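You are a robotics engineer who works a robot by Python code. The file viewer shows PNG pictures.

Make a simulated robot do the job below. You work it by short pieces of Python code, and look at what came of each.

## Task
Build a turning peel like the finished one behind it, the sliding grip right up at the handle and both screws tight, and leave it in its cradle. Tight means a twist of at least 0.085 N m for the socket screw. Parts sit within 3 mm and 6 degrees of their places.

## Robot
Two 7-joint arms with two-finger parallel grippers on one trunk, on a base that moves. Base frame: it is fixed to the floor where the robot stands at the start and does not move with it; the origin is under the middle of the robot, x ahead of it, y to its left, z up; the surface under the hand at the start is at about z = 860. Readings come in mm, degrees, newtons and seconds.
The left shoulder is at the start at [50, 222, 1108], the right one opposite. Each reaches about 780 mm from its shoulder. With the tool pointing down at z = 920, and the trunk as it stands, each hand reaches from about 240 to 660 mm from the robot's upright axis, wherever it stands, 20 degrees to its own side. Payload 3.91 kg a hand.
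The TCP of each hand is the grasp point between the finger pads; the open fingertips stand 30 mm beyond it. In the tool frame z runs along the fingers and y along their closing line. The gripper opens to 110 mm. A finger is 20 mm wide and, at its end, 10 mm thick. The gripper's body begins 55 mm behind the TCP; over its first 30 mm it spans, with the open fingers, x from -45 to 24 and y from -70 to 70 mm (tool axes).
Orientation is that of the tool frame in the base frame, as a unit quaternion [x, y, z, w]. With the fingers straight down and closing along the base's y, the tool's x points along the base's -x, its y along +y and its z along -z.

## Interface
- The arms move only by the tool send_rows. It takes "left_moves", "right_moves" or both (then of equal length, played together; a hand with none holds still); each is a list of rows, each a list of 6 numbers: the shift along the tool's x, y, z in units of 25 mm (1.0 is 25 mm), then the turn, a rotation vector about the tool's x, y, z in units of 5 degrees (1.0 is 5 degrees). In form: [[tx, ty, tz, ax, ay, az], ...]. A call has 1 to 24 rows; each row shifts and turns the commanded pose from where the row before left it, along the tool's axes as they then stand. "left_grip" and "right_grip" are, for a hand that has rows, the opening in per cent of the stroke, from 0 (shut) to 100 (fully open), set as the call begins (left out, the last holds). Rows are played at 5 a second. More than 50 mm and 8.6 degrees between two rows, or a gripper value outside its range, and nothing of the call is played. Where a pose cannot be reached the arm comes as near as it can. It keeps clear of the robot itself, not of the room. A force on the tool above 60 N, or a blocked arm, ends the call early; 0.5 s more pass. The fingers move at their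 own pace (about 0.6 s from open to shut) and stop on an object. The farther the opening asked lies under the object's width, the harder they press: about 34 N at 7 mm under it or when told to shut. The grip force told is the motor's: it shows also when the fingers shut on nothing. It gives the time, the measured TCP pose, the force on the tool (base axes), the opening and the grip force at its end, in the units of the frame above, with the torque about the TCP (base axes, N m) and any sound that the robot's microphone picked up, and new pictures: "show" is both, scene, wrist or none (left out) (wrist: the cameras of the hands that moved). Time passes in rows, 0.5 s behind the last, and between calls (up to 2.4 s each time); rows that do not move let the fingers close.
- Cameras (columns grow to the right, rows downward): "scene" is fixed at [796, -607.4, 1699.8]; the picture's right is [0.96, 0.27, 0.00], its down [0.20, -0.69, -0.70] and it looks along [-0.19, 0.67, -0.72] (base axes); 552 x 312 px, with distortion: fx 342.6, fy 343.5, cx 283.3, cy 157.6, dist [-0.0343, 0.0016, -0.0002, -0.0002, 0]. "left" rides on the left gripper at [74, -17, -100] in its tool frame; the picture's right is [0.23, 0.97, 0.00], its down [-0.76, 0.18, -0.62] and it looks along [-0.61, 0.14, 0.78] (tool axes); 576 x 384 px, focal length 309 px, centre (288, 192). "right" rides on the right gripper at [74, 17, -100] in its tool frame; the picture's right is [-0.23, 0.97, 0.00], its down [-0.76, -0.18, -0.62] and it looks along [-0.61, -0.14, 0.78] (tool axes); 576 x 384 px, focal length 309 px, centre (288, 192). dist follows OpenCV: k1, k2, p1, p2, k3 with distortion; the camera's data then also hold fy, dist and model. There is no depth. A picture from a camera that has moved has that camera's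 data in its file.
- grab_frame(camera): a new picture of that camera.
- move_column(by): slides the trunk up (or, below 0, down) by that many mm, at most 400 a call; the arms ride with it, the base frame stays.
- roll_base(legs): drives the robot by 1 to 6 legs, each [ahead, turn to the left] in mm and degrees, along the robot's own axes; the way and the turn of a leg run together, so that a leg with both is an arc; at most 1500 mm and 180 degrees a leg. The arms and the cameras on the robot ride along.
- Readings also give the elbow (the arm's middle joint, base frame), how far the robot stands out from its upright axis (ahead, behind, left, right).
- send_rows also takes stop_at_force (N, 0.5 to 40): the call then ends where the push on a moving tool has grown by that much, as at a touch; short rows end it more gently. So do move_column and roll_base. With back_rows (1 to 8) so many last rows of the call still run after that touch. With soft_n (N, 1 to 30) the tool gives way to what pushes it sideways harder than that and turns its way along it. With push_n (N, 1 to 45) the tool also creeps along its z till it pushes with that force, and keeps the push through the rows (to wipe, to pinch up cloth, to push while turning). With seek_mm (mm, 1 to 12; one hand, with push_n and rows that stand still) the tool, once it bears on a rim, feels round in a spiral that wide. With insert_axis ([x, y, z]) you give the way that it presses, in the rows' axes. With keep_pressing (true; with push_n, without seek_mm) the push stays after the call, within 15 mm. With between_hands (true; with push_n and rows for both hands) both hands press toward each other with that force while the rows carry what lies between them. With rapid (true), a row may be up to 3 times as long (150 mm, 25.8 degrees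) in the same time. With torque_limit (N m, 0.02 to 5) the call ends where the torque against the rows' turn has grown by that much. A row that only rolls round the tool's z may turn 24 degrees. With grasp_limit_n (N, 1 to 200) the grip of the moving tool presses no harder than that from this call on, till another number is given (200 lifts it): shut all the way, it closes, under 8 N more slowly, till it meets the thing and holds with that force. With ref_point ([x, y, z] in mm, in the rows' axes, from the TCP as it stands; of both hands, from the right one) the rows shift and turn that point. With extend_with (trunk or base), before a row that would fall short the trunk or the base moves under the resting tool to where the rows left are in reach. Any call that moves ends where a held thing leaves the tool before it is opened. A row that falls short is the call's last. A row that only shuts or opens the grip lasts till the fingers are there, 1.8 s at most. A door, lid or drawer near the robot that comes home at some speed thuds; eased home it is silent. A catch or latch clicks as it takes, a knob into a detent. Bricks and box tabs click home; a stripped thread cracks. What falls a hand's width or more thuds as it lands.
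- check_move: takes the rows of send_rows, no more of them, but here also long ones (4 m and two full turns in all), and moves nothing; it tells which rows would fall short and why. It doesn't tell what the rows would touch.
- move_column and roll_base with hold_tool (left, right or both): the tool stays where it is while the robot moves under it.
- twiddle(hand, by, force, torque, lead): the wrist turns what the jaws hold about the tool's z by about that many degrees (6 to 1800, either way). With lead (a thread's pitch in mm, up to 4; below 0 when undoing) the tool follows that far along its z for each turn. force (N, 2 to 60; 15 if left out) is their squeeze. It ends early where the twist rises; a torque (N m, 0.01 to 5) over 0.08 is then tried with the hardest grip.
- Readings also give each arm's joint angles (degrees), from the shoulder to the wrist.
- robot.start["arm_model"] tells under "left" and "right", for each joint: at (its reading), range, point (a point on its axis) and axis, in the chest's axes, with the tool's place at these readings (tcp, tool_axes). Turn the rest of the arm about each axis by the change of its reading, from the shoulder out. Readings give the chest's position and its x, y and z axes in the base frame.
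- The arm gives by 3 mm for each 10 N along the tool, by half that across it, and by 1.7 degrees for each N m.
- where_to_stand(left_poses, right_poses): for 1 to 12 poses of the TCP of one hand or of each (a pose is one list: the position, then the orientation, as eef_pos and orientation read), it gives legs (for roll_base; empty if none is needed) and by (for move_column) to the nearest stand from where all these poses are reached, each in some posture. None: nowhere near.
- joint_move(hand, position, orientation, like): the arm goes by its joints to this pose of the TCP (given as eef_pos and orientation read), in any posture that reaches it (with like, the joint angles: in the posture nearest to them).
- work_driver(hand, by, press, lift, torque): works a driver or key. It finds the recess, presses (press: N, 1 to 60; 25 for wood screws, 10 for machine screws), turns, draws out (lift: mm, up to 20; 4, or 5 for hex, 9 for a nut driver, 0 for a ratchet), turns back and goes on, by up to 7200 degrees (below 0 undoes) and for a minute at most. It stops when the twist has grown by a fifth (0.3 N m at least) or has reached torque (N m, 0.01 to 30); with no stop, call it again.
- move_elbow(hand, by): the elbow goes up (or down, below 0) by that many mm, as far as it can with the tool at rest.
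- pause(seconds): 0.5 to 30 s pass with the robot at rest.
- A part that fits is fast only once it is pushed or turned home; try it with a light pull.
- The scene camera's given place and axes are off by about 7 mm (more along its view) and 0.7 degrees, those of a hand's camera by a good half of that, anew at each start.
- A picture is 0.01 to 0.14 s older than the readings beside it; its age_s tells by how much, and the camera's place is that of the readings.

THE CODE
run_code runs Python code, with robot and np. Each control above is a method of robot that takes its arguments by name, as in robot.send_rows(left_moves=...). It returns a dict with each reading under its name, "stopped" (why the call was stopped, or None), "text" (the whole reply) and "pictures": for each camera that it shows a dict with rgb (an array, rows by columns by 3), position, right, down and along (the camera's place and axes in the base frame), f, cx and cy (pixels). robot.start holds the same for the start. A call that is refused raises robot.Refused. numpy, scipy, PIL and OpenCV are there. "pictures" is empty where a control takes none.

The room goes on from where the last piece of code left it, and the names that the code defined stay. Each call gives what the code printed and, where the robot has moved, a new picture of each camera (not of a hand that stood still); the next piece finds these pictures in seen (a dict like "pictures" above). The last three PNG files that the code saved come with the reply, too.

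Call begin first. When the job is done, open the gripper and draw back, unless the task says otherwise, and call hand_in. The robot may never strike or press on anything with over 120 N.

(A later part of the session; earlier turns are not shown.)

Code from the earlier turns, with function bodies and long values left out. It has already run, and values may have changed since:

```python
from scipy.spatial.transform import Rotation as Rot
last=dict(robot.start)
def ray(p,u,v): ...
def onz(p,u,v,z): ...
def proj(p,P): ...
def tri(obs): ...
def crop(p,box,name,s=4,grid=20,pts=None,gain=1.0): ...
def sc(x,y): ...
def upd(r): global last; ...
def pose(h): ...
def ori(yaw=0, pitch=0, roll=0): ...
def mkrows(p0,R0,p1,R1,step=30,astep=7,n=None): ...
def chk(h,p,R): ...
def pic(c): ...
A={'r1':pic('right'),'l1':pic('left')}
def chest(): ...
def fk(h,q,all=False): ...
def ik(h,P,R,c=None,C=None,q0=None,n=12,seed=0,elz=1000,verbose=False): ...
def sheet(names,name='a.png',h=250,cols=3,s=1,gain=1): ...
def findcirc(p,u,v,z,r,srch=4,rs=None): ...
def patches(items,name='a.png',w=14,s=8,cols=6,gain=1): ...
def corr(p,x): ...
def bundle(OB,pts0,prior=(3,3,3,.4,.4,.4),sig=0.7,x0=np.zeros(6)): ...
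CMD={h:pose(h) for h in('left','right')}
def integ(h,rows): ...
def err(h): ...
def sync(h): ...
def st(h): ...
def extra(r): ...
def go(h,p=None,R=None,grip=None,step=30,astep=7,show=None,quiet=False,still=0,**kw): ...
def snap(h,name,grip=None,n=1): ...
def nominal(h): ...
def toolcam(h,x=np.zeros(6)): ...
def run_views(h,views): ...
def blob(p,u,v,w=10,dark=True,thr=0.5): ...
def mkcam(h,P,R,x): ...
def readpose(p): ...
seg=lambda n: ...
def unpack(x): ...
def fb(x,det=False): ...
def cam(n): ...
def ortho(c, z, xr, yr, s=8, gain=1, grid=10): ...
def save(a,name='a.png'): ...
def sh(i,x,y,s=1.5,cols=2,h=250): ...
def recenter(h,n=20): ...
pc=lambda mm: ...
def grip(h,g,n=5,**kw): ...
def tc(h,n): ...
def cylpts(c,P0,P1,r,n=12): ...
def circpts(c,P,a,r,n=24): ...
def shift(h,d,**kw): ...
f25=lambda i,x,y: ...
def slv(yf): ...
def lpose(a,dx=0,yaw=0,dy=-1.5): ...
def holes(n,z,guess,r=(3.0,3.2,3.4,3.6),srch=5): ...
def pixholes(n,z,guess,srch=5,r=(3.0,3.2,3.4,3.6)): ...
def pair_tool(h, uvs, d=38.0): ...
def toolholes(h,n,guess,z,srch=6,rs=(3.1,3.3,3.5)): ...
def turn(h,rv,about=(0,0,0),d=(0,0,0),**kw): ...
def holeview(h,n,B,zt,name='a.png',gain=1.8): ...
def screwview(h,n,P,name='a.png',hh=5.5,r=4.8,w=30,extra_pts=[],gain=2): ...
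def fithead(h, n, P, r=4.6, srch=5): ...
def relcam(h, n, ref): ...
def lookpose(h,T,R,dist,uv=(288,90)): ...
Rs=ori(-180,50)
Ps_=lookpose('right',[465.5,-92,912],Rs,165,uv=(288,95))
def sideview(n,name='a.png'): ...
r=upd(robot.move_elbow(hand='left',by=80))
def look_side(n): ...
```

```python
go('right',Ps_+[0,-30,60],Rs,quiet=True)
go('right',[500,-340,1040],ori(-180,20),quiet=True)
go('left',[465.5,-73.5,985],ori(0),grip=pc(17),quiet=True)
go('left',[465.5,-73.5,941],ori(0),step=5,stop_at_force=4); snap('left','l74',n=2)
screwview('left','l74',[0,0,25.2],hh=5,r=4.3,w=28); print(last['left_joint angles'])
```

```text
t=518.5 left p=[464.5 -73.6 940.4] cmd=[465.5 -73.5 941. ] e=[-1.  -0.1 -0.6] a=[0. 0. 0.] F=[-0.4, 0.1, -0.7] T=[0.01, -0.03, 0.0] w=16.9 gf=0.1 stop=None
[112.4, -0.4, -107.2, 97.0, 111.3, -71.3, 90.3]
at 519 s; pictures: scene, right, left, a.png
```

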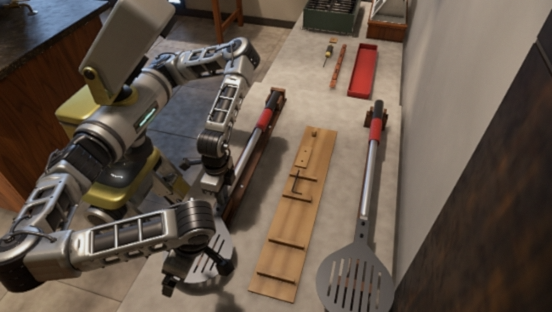

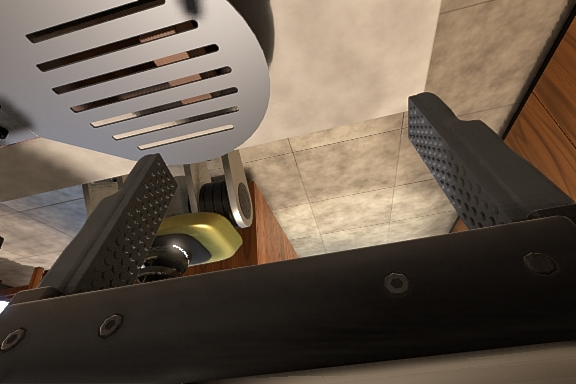

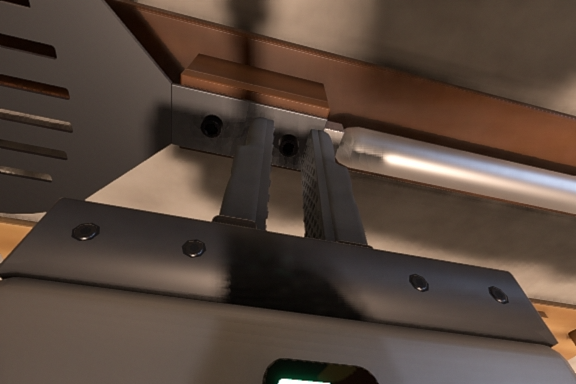

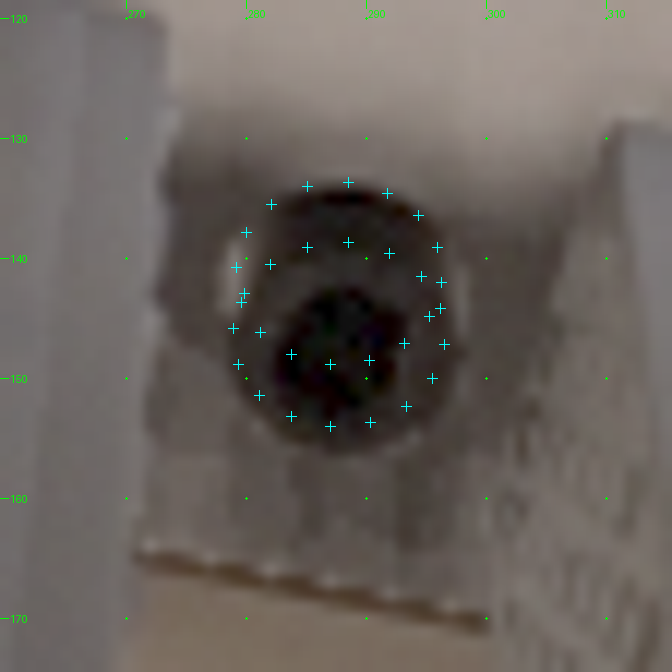

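```python
shift('left',[-0.5,0.1,0],quiet=True)
r=upd(robot.twiddle(hand='left',by=1620,force=15,lead=0.9)); sync('left'); st('left'); extra(r); print(last['left_joint angles'])
shift('left',[0,0,-50],step=8)
```

```text
t=588.1 left p=[463.9 -73.6 939.1] cmd=[463.9 -73.6 939.1] e=[0. 0. 0.] a=[0. 0. 0.] F=[-0.3, 0.7, 0.7] T=[-0.01, 0.02, 0.02] w=16.4 gf=0.1 stop=it turns too hard, or the strokes slip, at about 0.15 N m
   left_mean force [0.15, 0.07, 0.06]
   right_mean force [-0.32, -0.04, 0.2]
   fingers rolled 1100.0
   strokes 10
[81.4, 0.9, -77.9, 96.9, 82.7, -102.8, -119.8]
t=590.0 left p=[463.7 -75.1 989.8] cmd=[463.8 -73.7 989.1] e=[-0.1 -1.4  0.7] a=[0. 0. 0.] F=[-0.6, -0.5, 0.2] T=[0.01, 0.0, -0.02] w=16.4 gf=0.2 stop=None
at 590 s; pictures: scene, left
```

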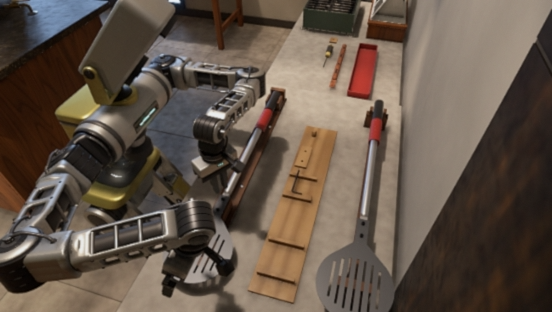

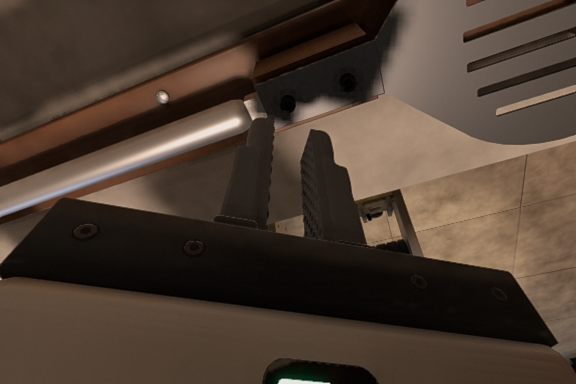

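```python
turn('left',[0,0,-110],quiet=True)
go('left',[480,130,1020],ori(0),quiet=True)
r=upd(robot.move_elbow(hand='left',by=60)); print(last['left_joint angles'],last['left_elbow'])
look_side('r57'); sideview('r57','b.png')
go('right',Ps_+[0,-30,70],Rs,quiet=True)
go('right',[465,-190,1100],ori(-180,-15)); snap('right','r58')
save(ortho(cam('r58'),907.5,(355,575),(-350,20),s=4,gain=1.3,grid=20),'a.png')
```

```text
[119.8, 40.4, -103.8, 117.6, 112.7, -85.3, 73.5] [378.8, 396.1, 1223.2]
t=605.6 right p=[ 463.2 -190.6 1099.3] cmd=[ 465. -190. 1100.] e=[-1.8 -0.6 -0.7] a=[ 0.1  0.1 -0.1] F=[-0.5, -0.9, 0.9] T=[0.0, 0.05, 0.03] w=110.0 gf=0.0 stop=None
at 606 s; pictures: scene, right, left, b.png, a.png
```

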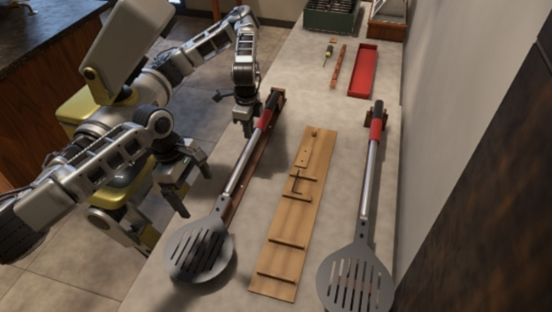

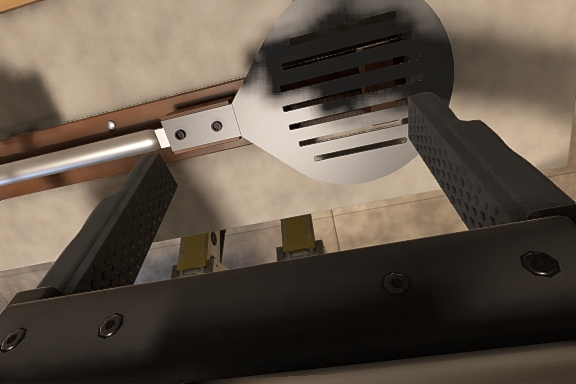

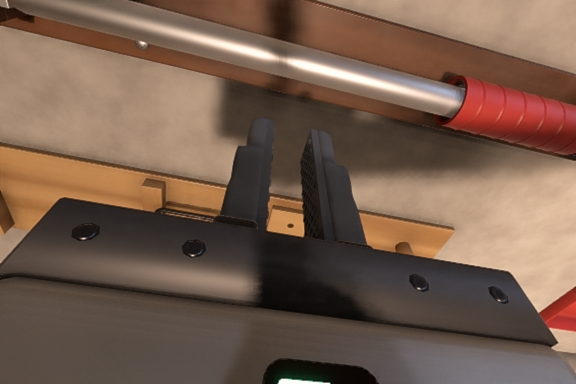

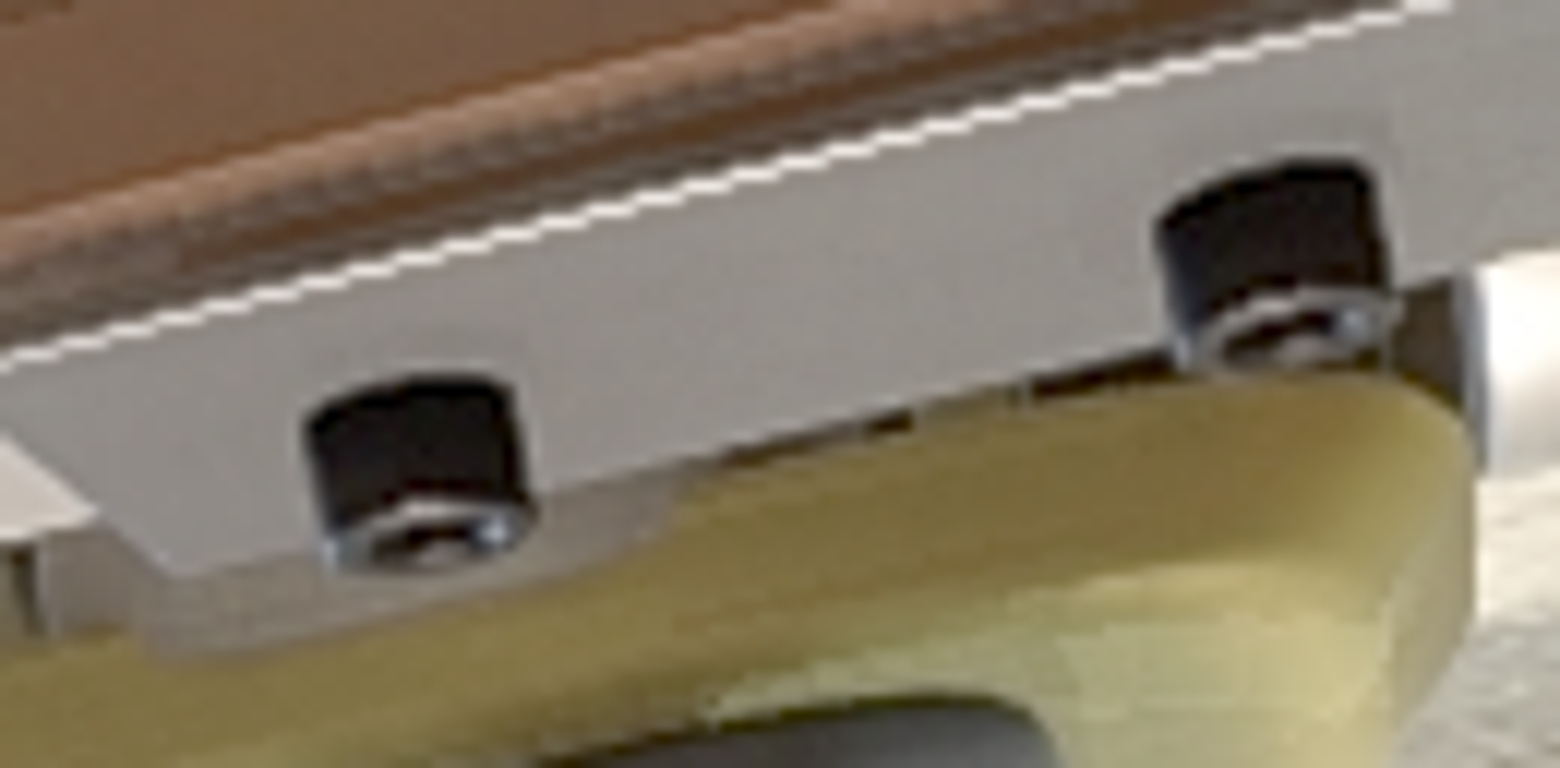

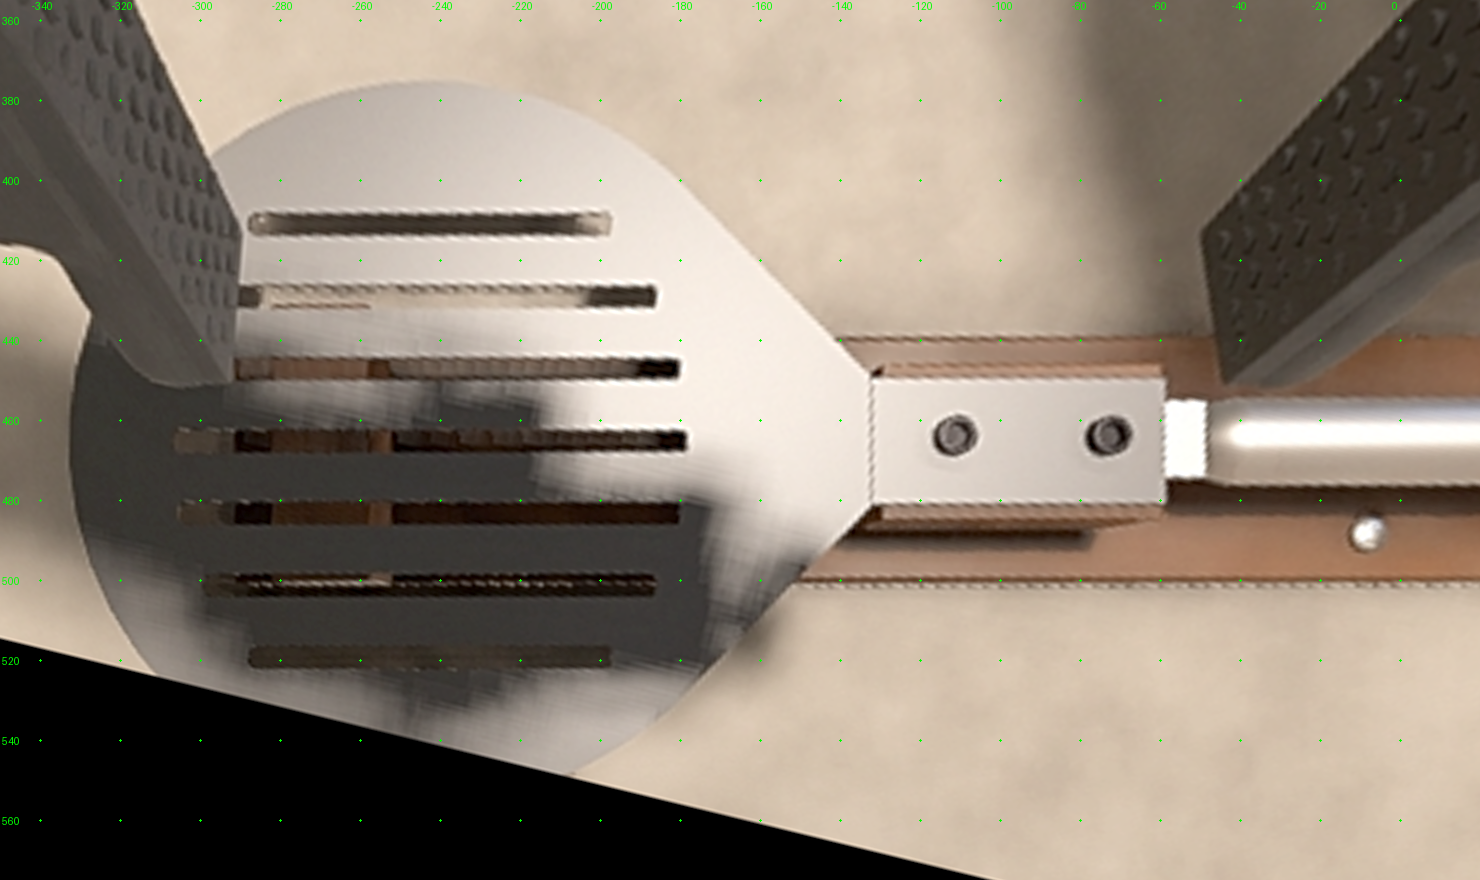

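```python
go('right',[500,-340,1040],ori(-180,20),quiet=True)
go('left',[465.5,-73.5,985],ori(0),grip=pc(17),quiet=True)
go('left',[465.8,-73.5,939.3],ori(0),step=5,stop_at_force=4); snap('left','l75',n=2)
screwview('left','l75',[0,0,26.8],hh=5,r=4.3,w=28)
def meanT(h,n=10):
    T=[];F=[]
    for i in range(n):
        r=upd(robot.send_rows(**{h+'_moves':[[0]*6]})); T.append(r[h+'_ft_torque']);F.append(r[h+'_force'])
    return np.mean(T,0).round(3).tolist(),np.mean(F,0).round(1).tolist(),r[h+'_grip_force']
print('free',meanT('left',16))
```

```text
t=612.1 left p=[466.6 -74.  939.8] cmd=[465.8 -73.5 939.3] e=[ 0.8 -0.5  0.5] a=[-0.1 -0.1 -0. ] F=[0.1, 0.2, -0.2] T=[-0.01, 0.0, 0.01] w=16.4 gf=0.0 stop=stopped in row 10 (left hand): the force on the tool changed by as much as was asked; the commanded pose now lies on the row's line, as far along as the tool got
   stopped in row 10 (left hand) the force on the tool changed by as much as was asked; the commanded pose now lies on the row's line, as far along as the tool got
   (resynced)
free ([-0.001, -0.005, -0.01], [-0.2, 0.4, 0.2], 0.0)
at 617 s; pictures: scene, right, left, a.png
```

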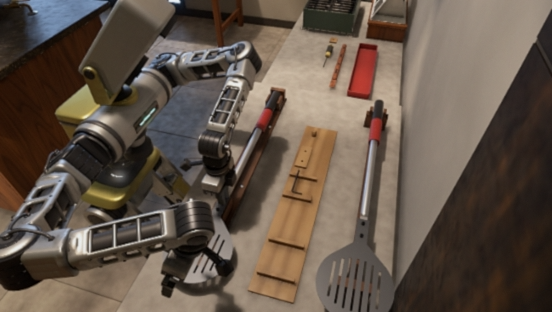

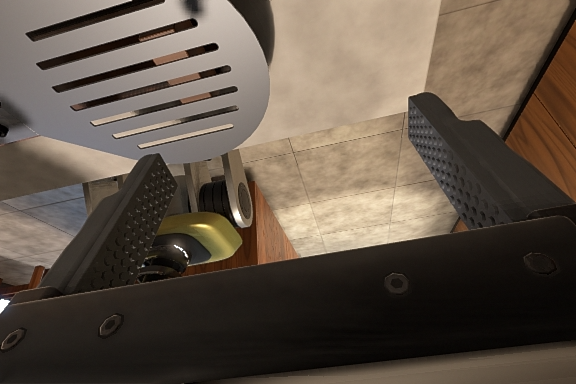

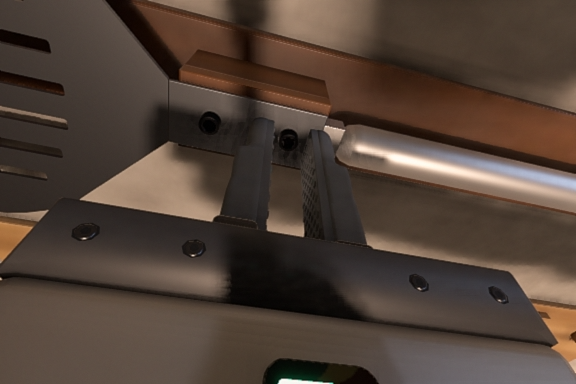

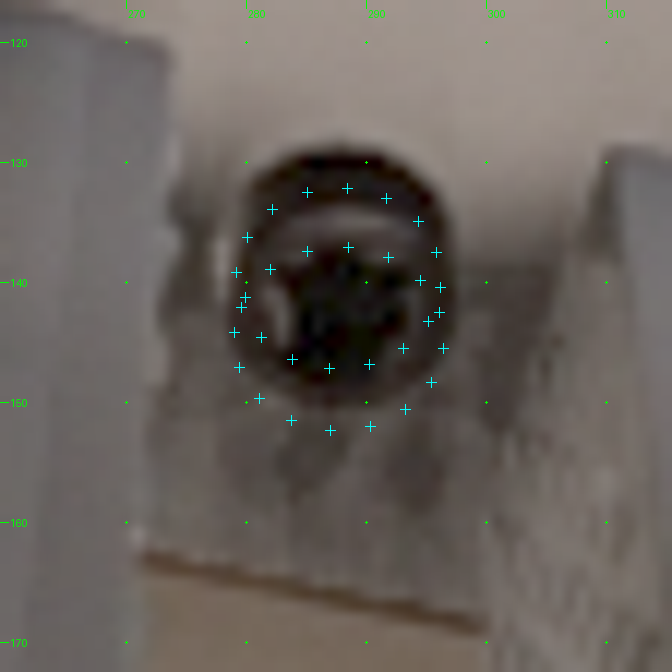

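```python
shift('left',[1.2,0.1,-1.0],still=2)
grip('left',0,grasp_limit_n=20,n=7)
print(0,meanT('left',10))
for i in range(5):
    turn('left',[0,0,3],astep=1,quiet=True); print(3*(i+1),meanT('left',10))
```

```text
t=618.1 left p=[466.2 -74.1 940.3] cmd=[465.4 -73.9 940.8] e=[ 0.8 -0.2 -0.5] a=[0. 0. 0.] F=[-0.4, 0.3, 0.0] T=[0.03, 0.04, 0.01] w=16.4 gf=0.1 stop=None
   left_mean force [0.24, -0.05, 0.31]
   right_mean force [-0.15, 0.35, -0.06]
t=620.1 left p=[466.1 -74.2 940.3] cmd=[465.4 -73.9 940.8] e=[ 0.7 -0.3 -0.5] a=[0. 0. 0.] F=[-0.2, -1.1, -0.5] T=[0.06, 0.01, 0.04] w=9.3 gf=22.5 stop=None
   left_mean force [0.05, 0.24, -0.04]
   right_mean force [0.23, 0.23, 0.03]
0 ([-0.003, 0.003, 0.014], [0.1, -0.0, -0.1], 21.9)
3 ([0.004, 0.002, 0.021], [0.0, 0.1, -0.2], 21.8)
6 ([0.002, -0.08, 0.025], [2.4, 0.9, 0.2], 21.7)
9 ([0.018, -0.08, 0.01], [2.5, 0.9, 0.1], 21.9)
12 ([0.006, 0.009, 0.002], [-0.2, -0.1, 0.2], 21.6)
15 ([-0.049, -0.013, -0.009], [0.2, 0.1, -0.6], 21.6)
at 644 s; pictures: scene, left
```

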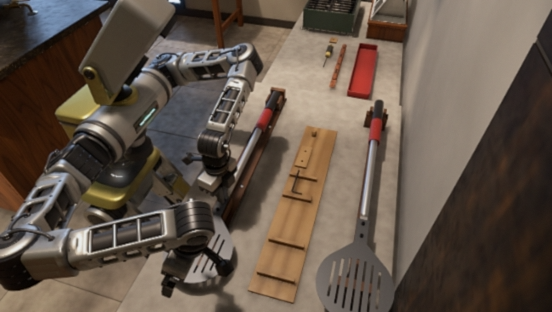

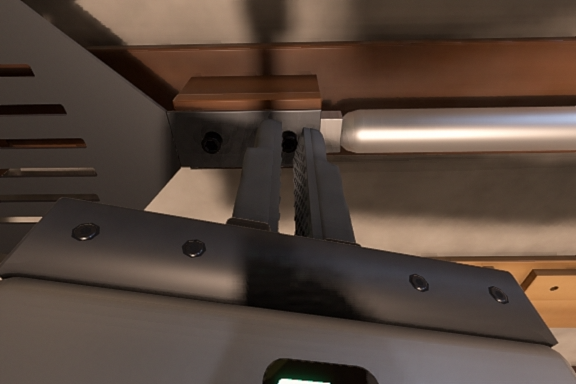

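```python
for i in range(4):
    rows=[[0,0,0,0,0,0.6]]*10
    r=upd(robot.send_rows(left_moves=rows,torque_limit=0.12)); integ('left',rows); st('left'); extra(r)
    if r['stopped']: sync('left')
    print(meanT('left',5))
    if r['stopped']: break
```

```text
t=647.0 left p=[463.9 -73.1 940.3] cmd=[465.4 -73.9 940.8] e=[-1.5  0.8 -0.5] a=[-0.1  0.2  0.3] F=[0.6, -0.7, -0.7] T=[-0.07, 0.0, 0.0] w=8.8 gf=20.9 stop=None
([-0.04, -0.004, 0.03], [0.7, -1.7, 0.2], 21.0)
t=652.1 left p=[464.1 -73.9 940.6] cmd=[465.4 -73.9 940.8] e=[-1.3 -0.  -0.2] a=[0.  0.2 0.1] F=[0.7, -0.2, 2.7] T=[0.04, 0.06, -0.03] w=8.9 gf=21.1 stop=None
([0.014, 0.01, 0.002], [0.0, 0.3, 3.0], 21.1)
t=657.1 left p=[464.4 -74.5 940.7] cmd=[465.4 -73.9 940.8] e=[-1.  -0.6 -0.1] a=[0.2 0.  0.5] F=[-1.7, 2.5, 2.3] T=[0.01, 0.04, 0.08] w=8.0 gf=18.4 stop=None
([0.062, 0.022, 0.034], [-0.6, 2.2, 3.7], 18.4)
t=661.9 left p=[464.3 -74.3 940.8] cmd=[465.4 -73.9 940.8] e=[-1.1 -0.4  0. ] a=[0.4 0.1 0.3] F=[0.6, -0.2, -0.1] T=[0.02, 0.02, 0.03] w=8.7 gf=20.4 stop=None
([-0.032, -0.018, 0.014], [0.2, -0.0, 0.2], 20.6)
at 663 s; pictures: scene, left
```

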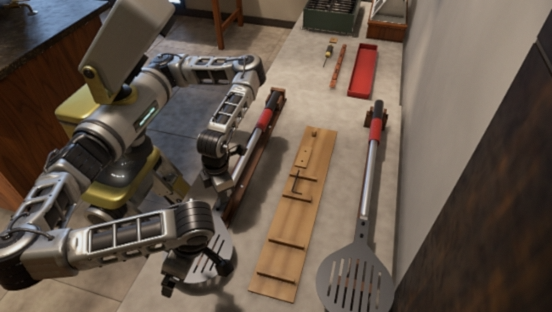

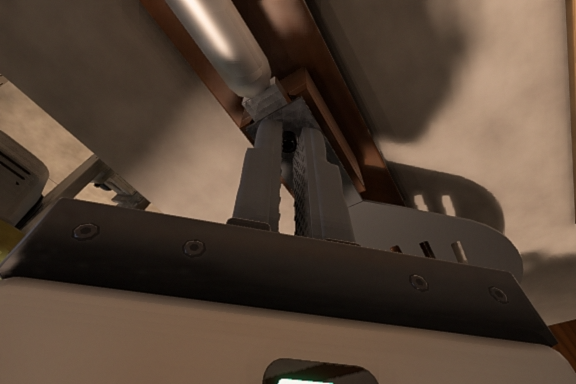

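```python
grip('left',pc(17),n=4,grasp_limit_n=200)
shift('left',[0,0,-55],step=8)
go('left',[560,40,1000],ori(-90),quiet=True)
go('left',[645.3,80,945],ori(-90),grip=pc(24)); snap('left','l76',n=2)
print(last['left_joint angles'])
save(np.vstack([ortho(cam(n),884.7,(625,695),(10,140),s=9,gain=1.4) for n in('l76','l22')]))
```

```text
t=664.5 left p=[464.3 -74.2 940.8] cmd=[465.4 -73.9 940.8] e=[-1.1 -0.3  0. ] a=[0.3 0.1 0.2] F=[-0.5, -0.2, 0.3] T=[-0.01, -0.01, 0.02] w=16.9 gf=0.0 stop=None
   left_mean force [0.18, -0.05, -0.04]
   right_mean force [-0.02, -0.31, 0.2]
t=666.4 left p=[465.  -74.7 995.5] cmd=[465.3 -73.8 995.8] e=[-0.3 -0.9 -0.3] a=[0.1 0.1 0.3] F=[0.8, -1.8, 0.6] T=[-0.01, 0.0, 0.01] w=16.9 gf=0.1 stop=None
t=669.5 left p=[642.   81.8 942.4] cmd=[645.3  80.  945. ] e=[-3.3  1.8 -2.6] a=[-0.1  0.1  0.2] F=[-0.5, 0.3, -0.2] T=[0.03, 0.01, 0.0] w=23.9 gf=0.2 stop=None
[98.9, 18.8, -100.3, 73.3, 100.2, -85.5, -36.5]
at 670 s; pictures: scene, left, a.png
```

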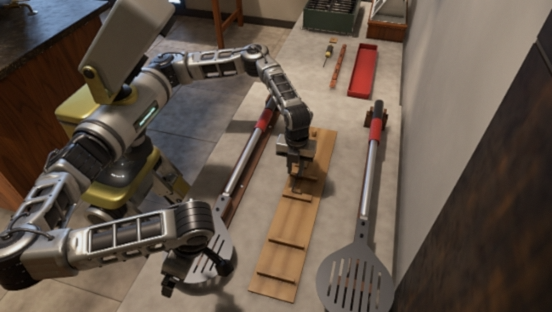

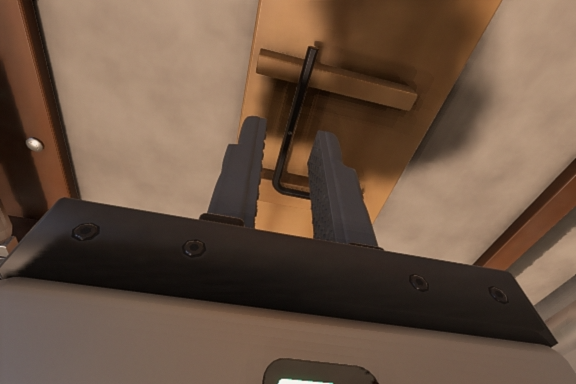

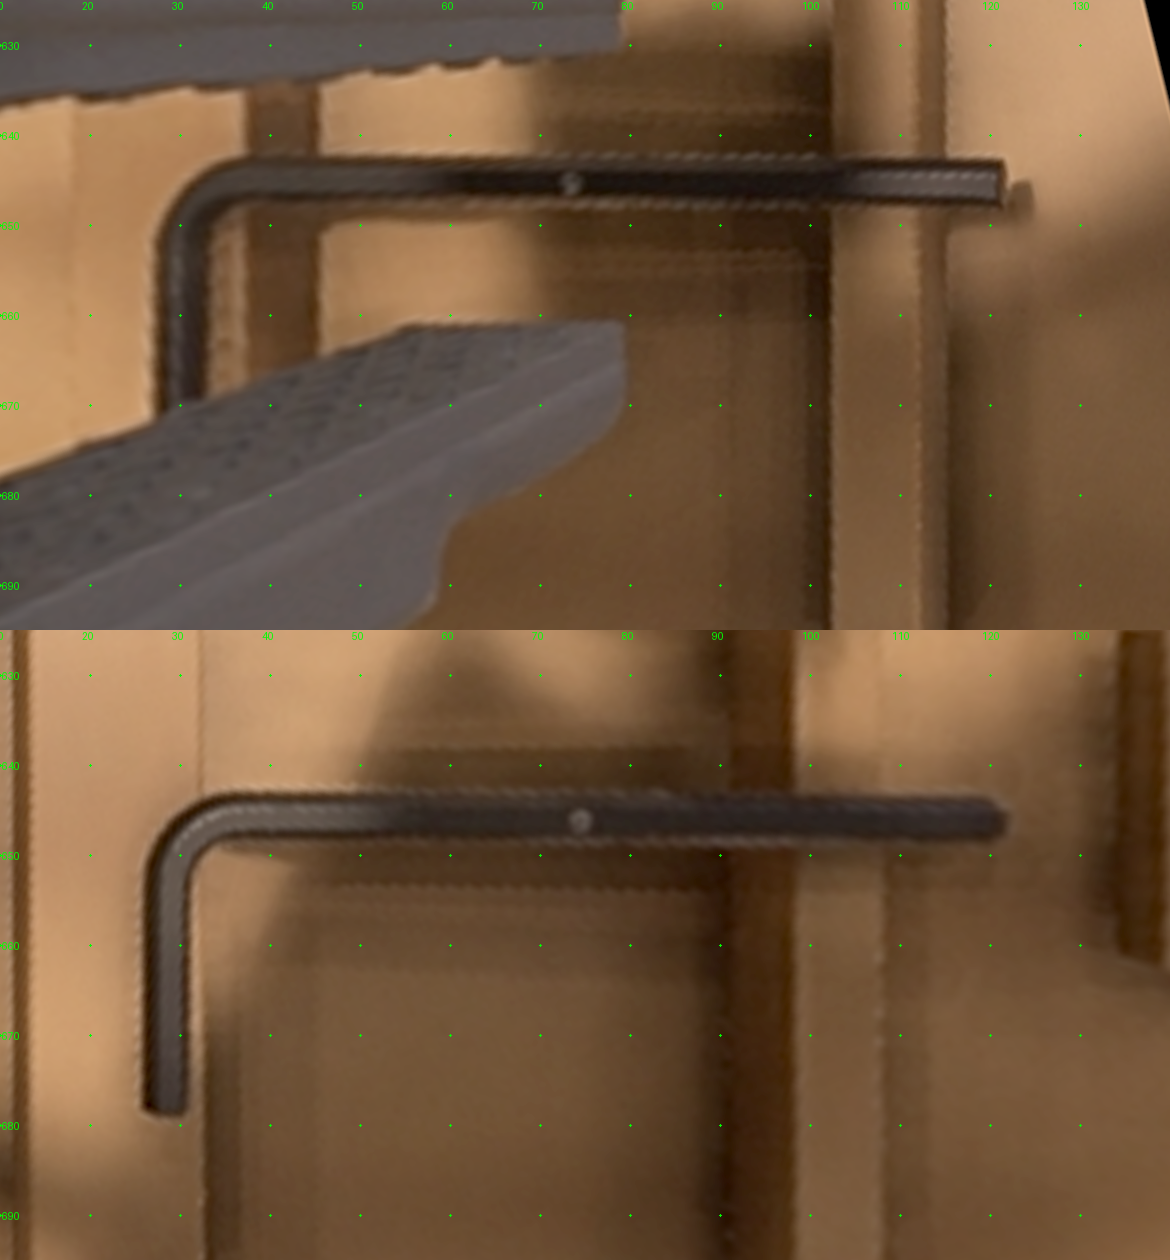

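```python
c=tc('left','l76')
def keyline(h,n,z,xs=(-20,30)):
    c=tc(h,n); im=ortho(c,z,(-45,50),(-12,12),s=10,gain=1.5,grid=5); return im
a=keyline('left','l76',58.5)
shift('left',[0,2.3,0],quiet=True)
shift('left',[0,0,34],step=5,stop_at_force=4); snap('left','l77',n=2)
save(np.hstack([a,keyline('left','l77',24.5)]))
```

```text
t=672.4 left p=[646.9  81.1 911.1] cmd=[647.6  80.  911. ] e=[-0.7  1.1  0.1] a=[0.2 0.  0.2] F=[0.2, 0.9, 1.0] T=[-0.04, 0.04, -0.01] w=23.9 gf=0.0 stop=None
at 673 s; pictures: scene, left, a.png
```

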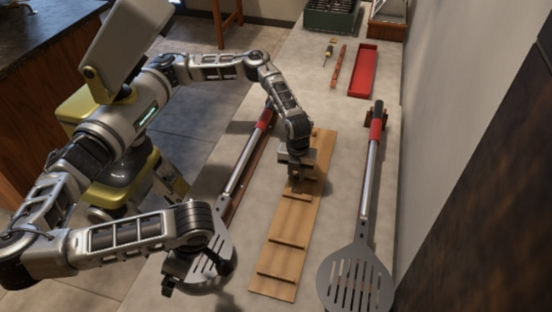

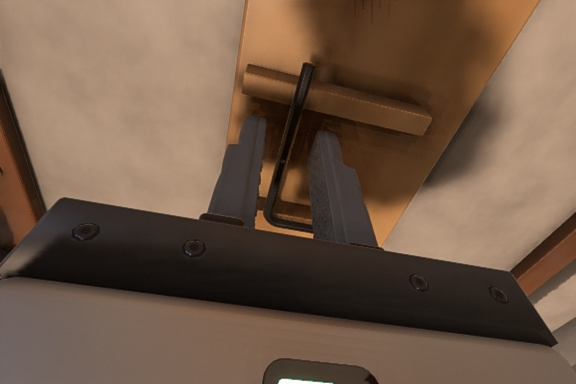

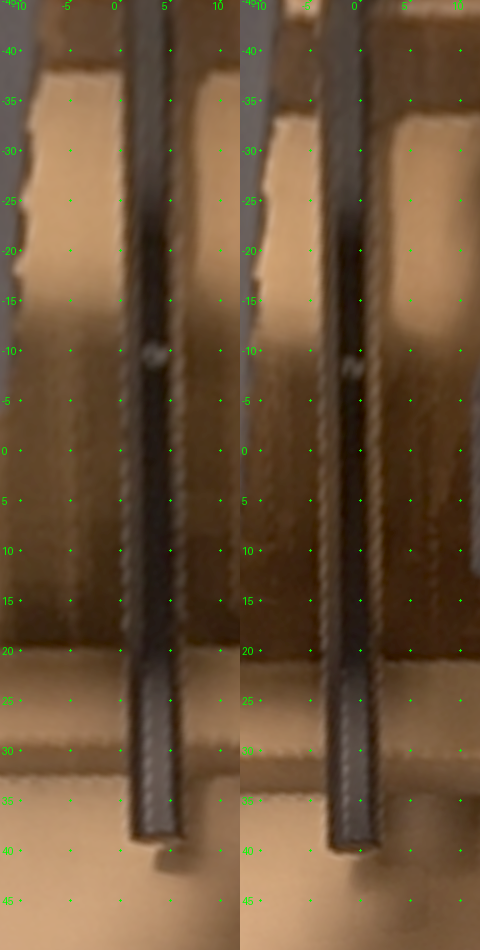

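```python
shift('left',[0,-1.0,2.5],step=1.5,still=1)
KEYPICK=CMD['left']; KEYREAD=pose('left')
grip('left',pc(11),n=3); grip('left',0,n=4)
snap('left','l78')
shift('left',[0,0,-30],step=5)
snap('left','l79')
save(np.hstack([np.array(crop(A[n],(230,40,350,250),'a.png',s=5,gain=1.6,grid=0)) for n in('l77','l78','l79')]))
```

```text
t=673.7 left p=[646.5  80.9 907.4] cmd=[646.6  80.  908.5] e=[-0.1  0.9 -1.1] a=[0.2 0.  0.2] F=[0.3, -0.6, -0.4] T=[-0.03, 0.05, -0.02] w=23.9 gf=0.0 stop=None
t=674.7 left p=[644.5  80.6 907.5] cmd=[646.6  80.  908.5] e=[-2.1  0.6 -1. ] a=[0.2 0.  0.2] F=[0.1, -0.8, -0.2] T=[0.0, 0.01, -0.01] w=11.2 gf=0.0 stop=None
   left_mean force [-0.22, 0.23, -0.22]
   right_mean force [0.21, 0.14, -0.02]
t=675.9 left p=[644.5  80.6 907.4] cmd=[646.6  80.  908.5] e=[-2.1  0.6 -1.1] a=[0.2 0.  0.2] F=[-1.2, 0.0, 1.0] T=[-0.02, 0.01, 0.01] w=4.5 gf=33.7 stop=None
   left_mean force [-0.21, 0.04, 0.19]
   right_mean force [-0.06, -0.03, 0.11]
t=677.9 left p=[646.3  81.6 938.1] cmd=[646.6  80.  938.5] e=[-0.3  1.6 -0.4] a=[0.2 0.  0.2] F=[-0.3, 0.7, 0.1] T=[0.02, 0.04, 0.02] w=4.5 gf=33.6 stop=None
at 678 s; pictures: scene, left, a.png
```

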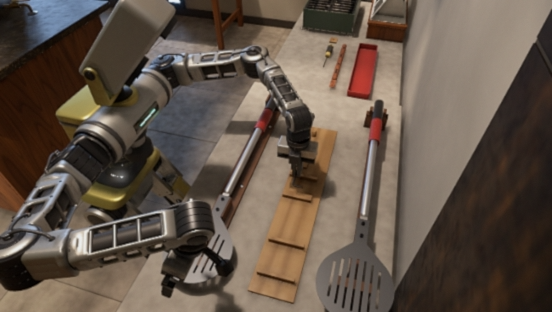

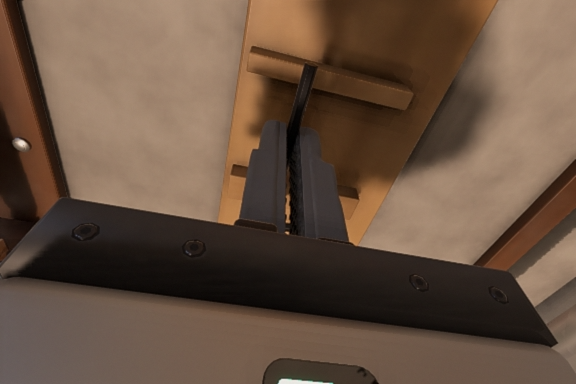

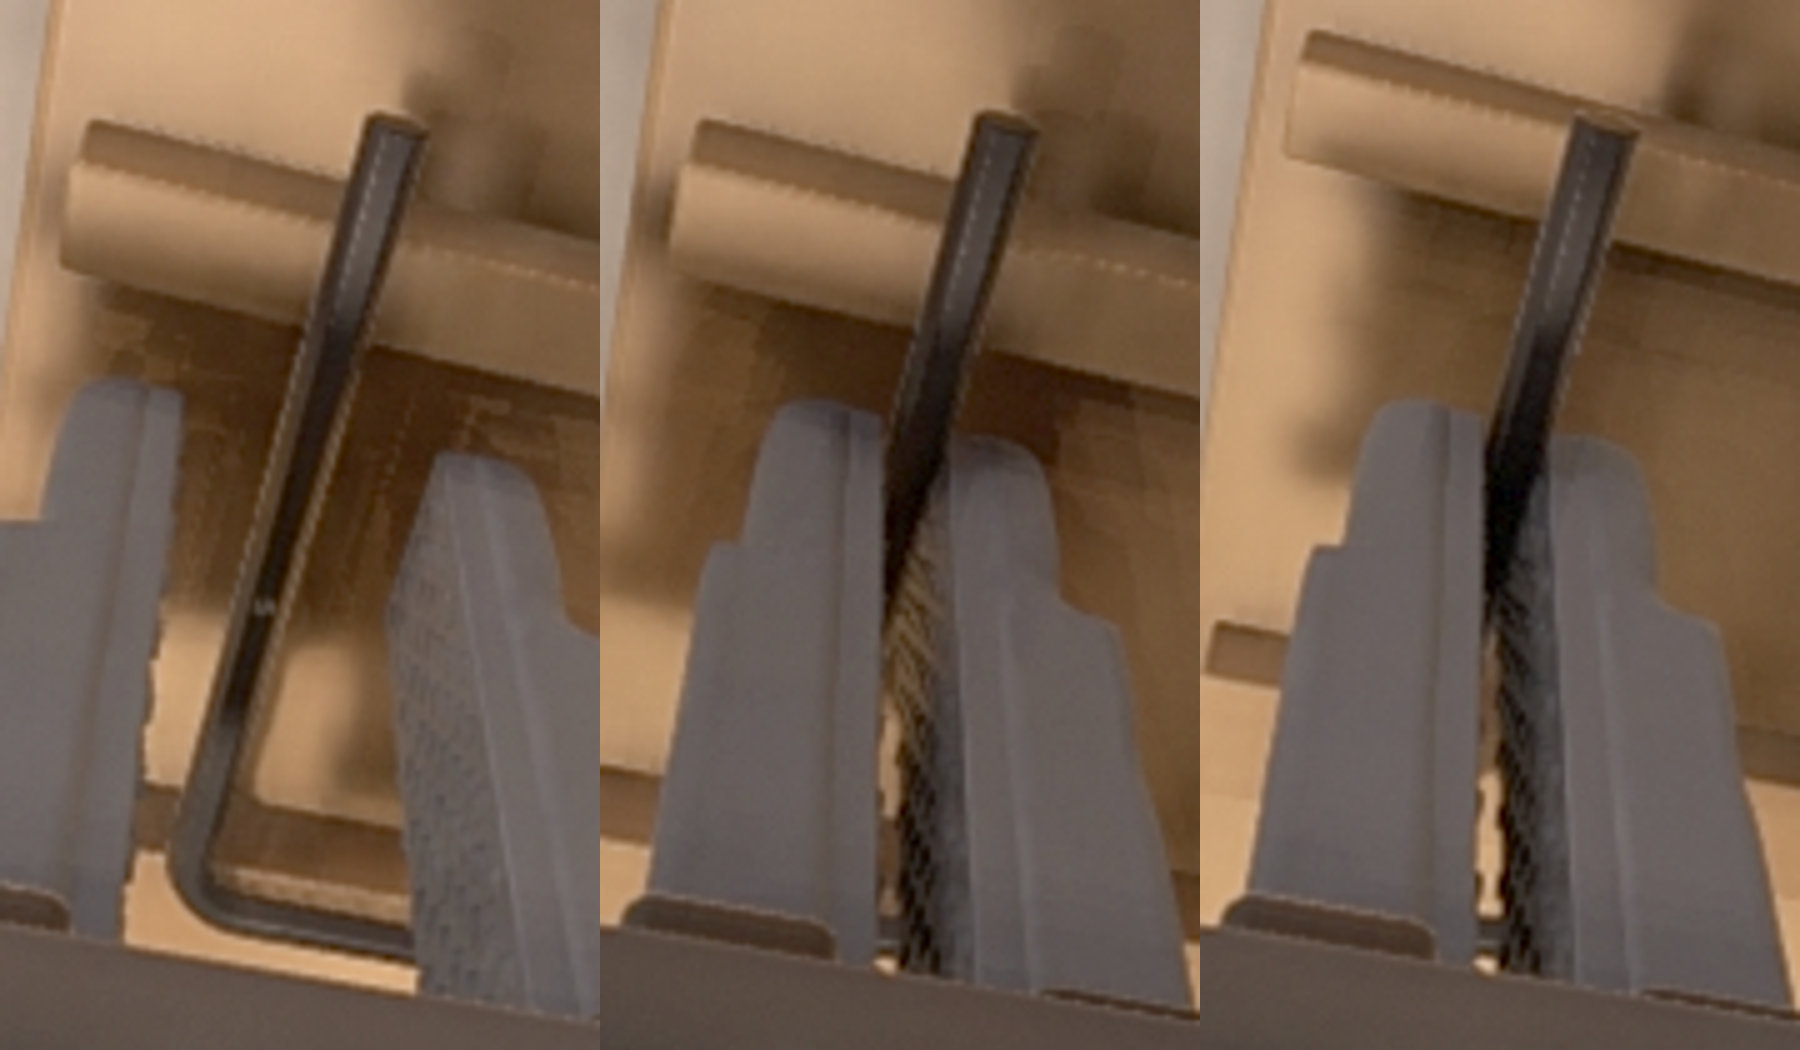

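```python
G=Rot.from_euler('x',-45,degrees=True)
Rl=G*ori(-90); Rr=ori(0,0,45); Pb=np.array([520,10,1030.])
Pl=Pb-Rl.apply([-51.7,0,23.3]); Pr=Pb-Rr.apply([0,0,2])
print(Pl,Pr,Rl.apply([1,0,0]),Rr.apply([0,0,1]))
print(ik('left',Pl,Rl,q0=np.array(last['left_joint angles']))[0][:4]); print(ik('right',Pr,Rr,q0=np.array([90,35,-80,115,-79,57,-100.]))[0][:4])
go('left',[600,90,1020],ori(-90),quiet=True)
go('left',Pl,Rl)
go('right',[500,-250,1070],ori(-90),quiet=True,grip=pc(26),grasp_limit_n=200)
go('right',[520,-180,1090],ori(0,0,20),quiet=True)
go('right',Pr-Rr.apply([0,0,55]),Rr); snap('right','r60',n=2)
c=tc('right','r60')
crop(A['r60'],(200,40,380,190),'a.png',s=7,gain=1.6,pts=[proj(c,[0,0,57+t]) for t in range(0,93,10)]+[proj(c,[-t,0,57]) for t in range(0,34,11)])
```

```text
[ 520.     63.03 1009.92] [ 520.      8.59 1031.41] [-0.    0.71 -0.71] [ 0.    0.71 -0.71]
(np.float64(0.0), np.float64(29.8), array([ 75.,  49., -64., 114., 107., -67., -28.]), array([ 376.,  433., 1061.]))
(np.float64(0.0), np.float64(33.4), array([  85.,   37.,  -73.,  111.,  -75.,   62., -108.]), array([ 421., -387., 1092.]))
t=681.2 left p=[ 517.3   61.8 1009.8] cmd=[ 520.    63.  1009.9] e=[-2.7 -1.2 -0.1] a=[-0.2  0.2  0.3] F=[0.3, 0.9, 0.2] T=[0.0, 0.0, -0.03] w=4.5 gf=33.6 stop=None
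t=689.4 right p=[ 520.5  -29.8 1070.3] cmd=[ 520.   -30.3 1070.3] e=[ 0.5  0.5 -0. ] a=[ 0.   0.1 -0.2] F=[-0.8, 0.1, -0.7] T=[0.0, -0.02, 0.0] w=26.6 gf=0.0 stop=None
at 690 s; pictures: scene, right, left, a.png
```

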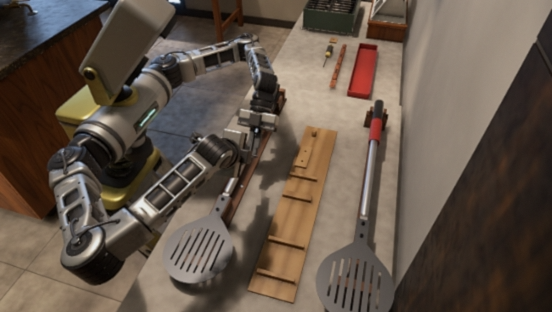

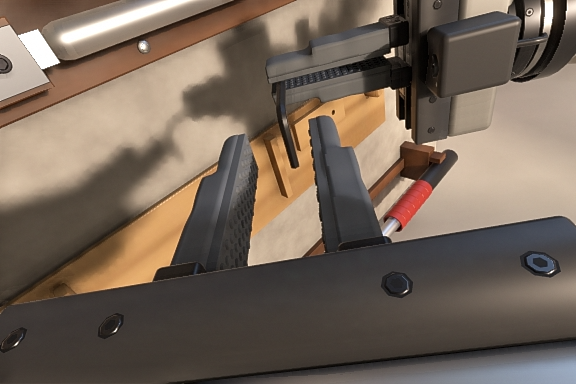

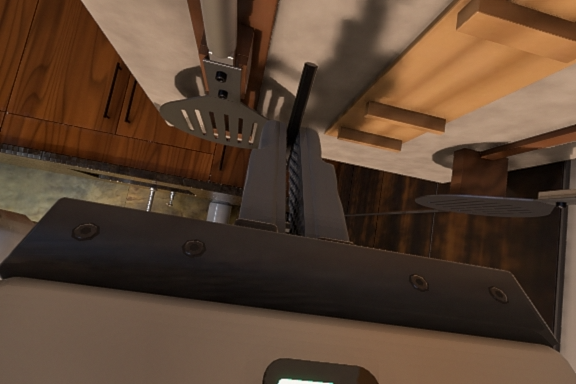

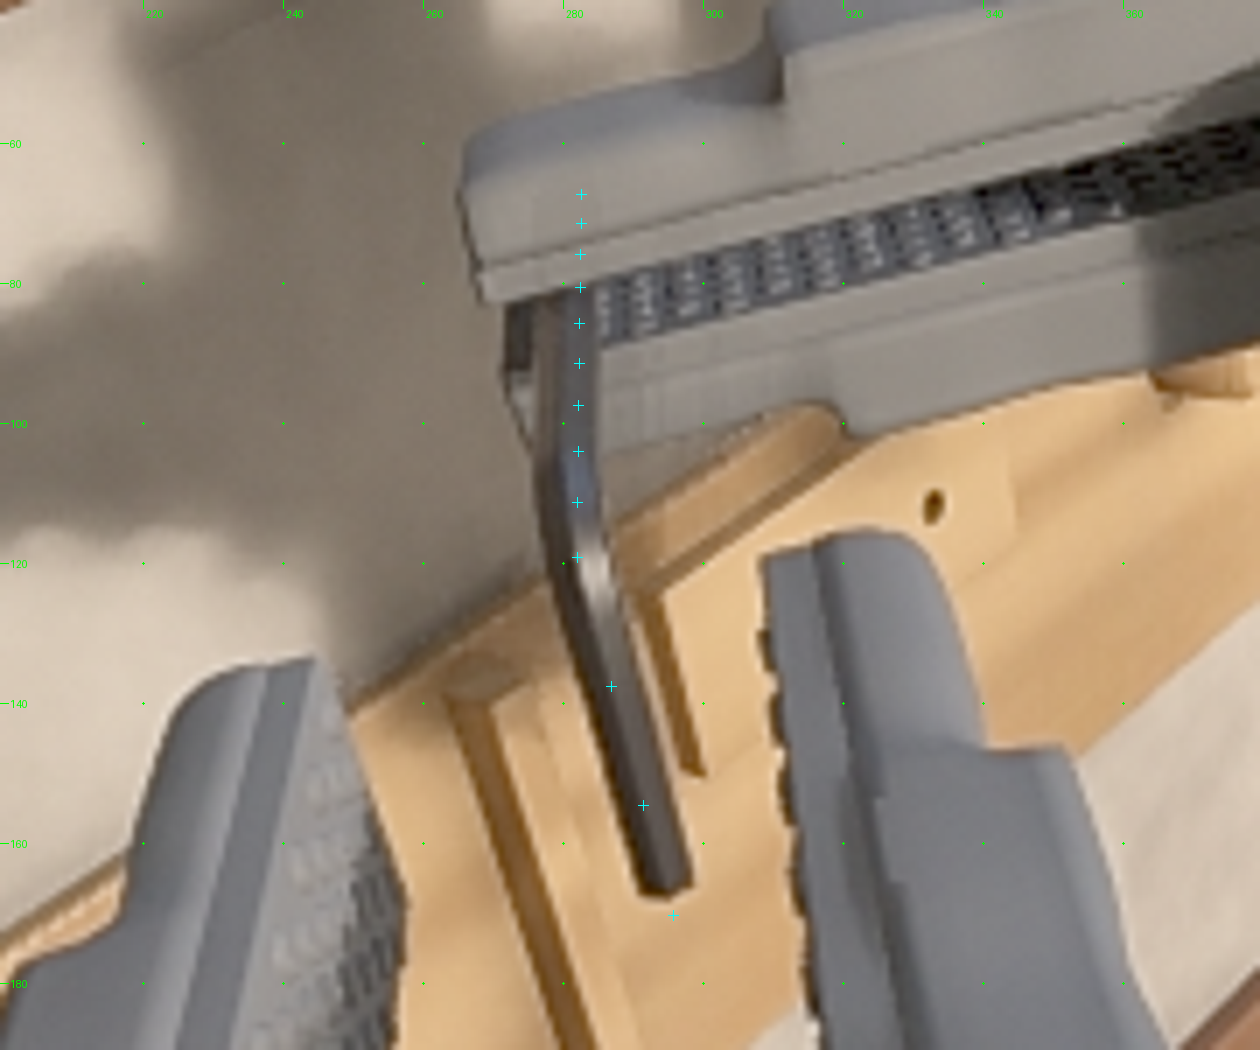

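```python
turn('right',[0,0,90]); snap('right','r61',n=2)
c=tc('right','r61')
crop(A['r61'],(220,40,380,160),'a.png',s=8,gain=1.6,grid=10,pts=[proj(c,[0,0,57+t]) for t in range(0,93,10)]+[proj(c,[0,t,57]) for t in range(0,34,11)])
turn('right',[0,0,-90]); snap('right','r62',n=2)
crop(A['r62'],(220,60,380,180),'b.png',s=8,gain=1.6,grid=10,pts=[proj(c,[0,0,57+t]) for t in range(0,93,10)]+[proj(c,[-t,0,57]) for t in range(0,34,11)])
```

```text
t=692.8 right p=[ 519.6  -31.6 1068.8] cmd=[ 520.   -30.3 1070.3] e=[-0.4 -1.3 -1.5] a=[-0.2  0.3 -0.1] F=[-1.3, -1.1, 0.0] T=[0.0, 0.06, 0.0] w=26.6 gf=0.0 stop=None
t=696.4 right p=[ 519.5  -34.4 1068.6] cmd=[ 520.   -30.3 1070.3] e=[-0.5 -4.1 -1.7] a=[ 0.  -0.1 -0. ] F=[0.1, -1.1, 0.0] T=[0.01, 0.0, -0.01] w=26.6 gf=0.1 stop=None
at 697 s; pictures: scene, a.png, b.png
```

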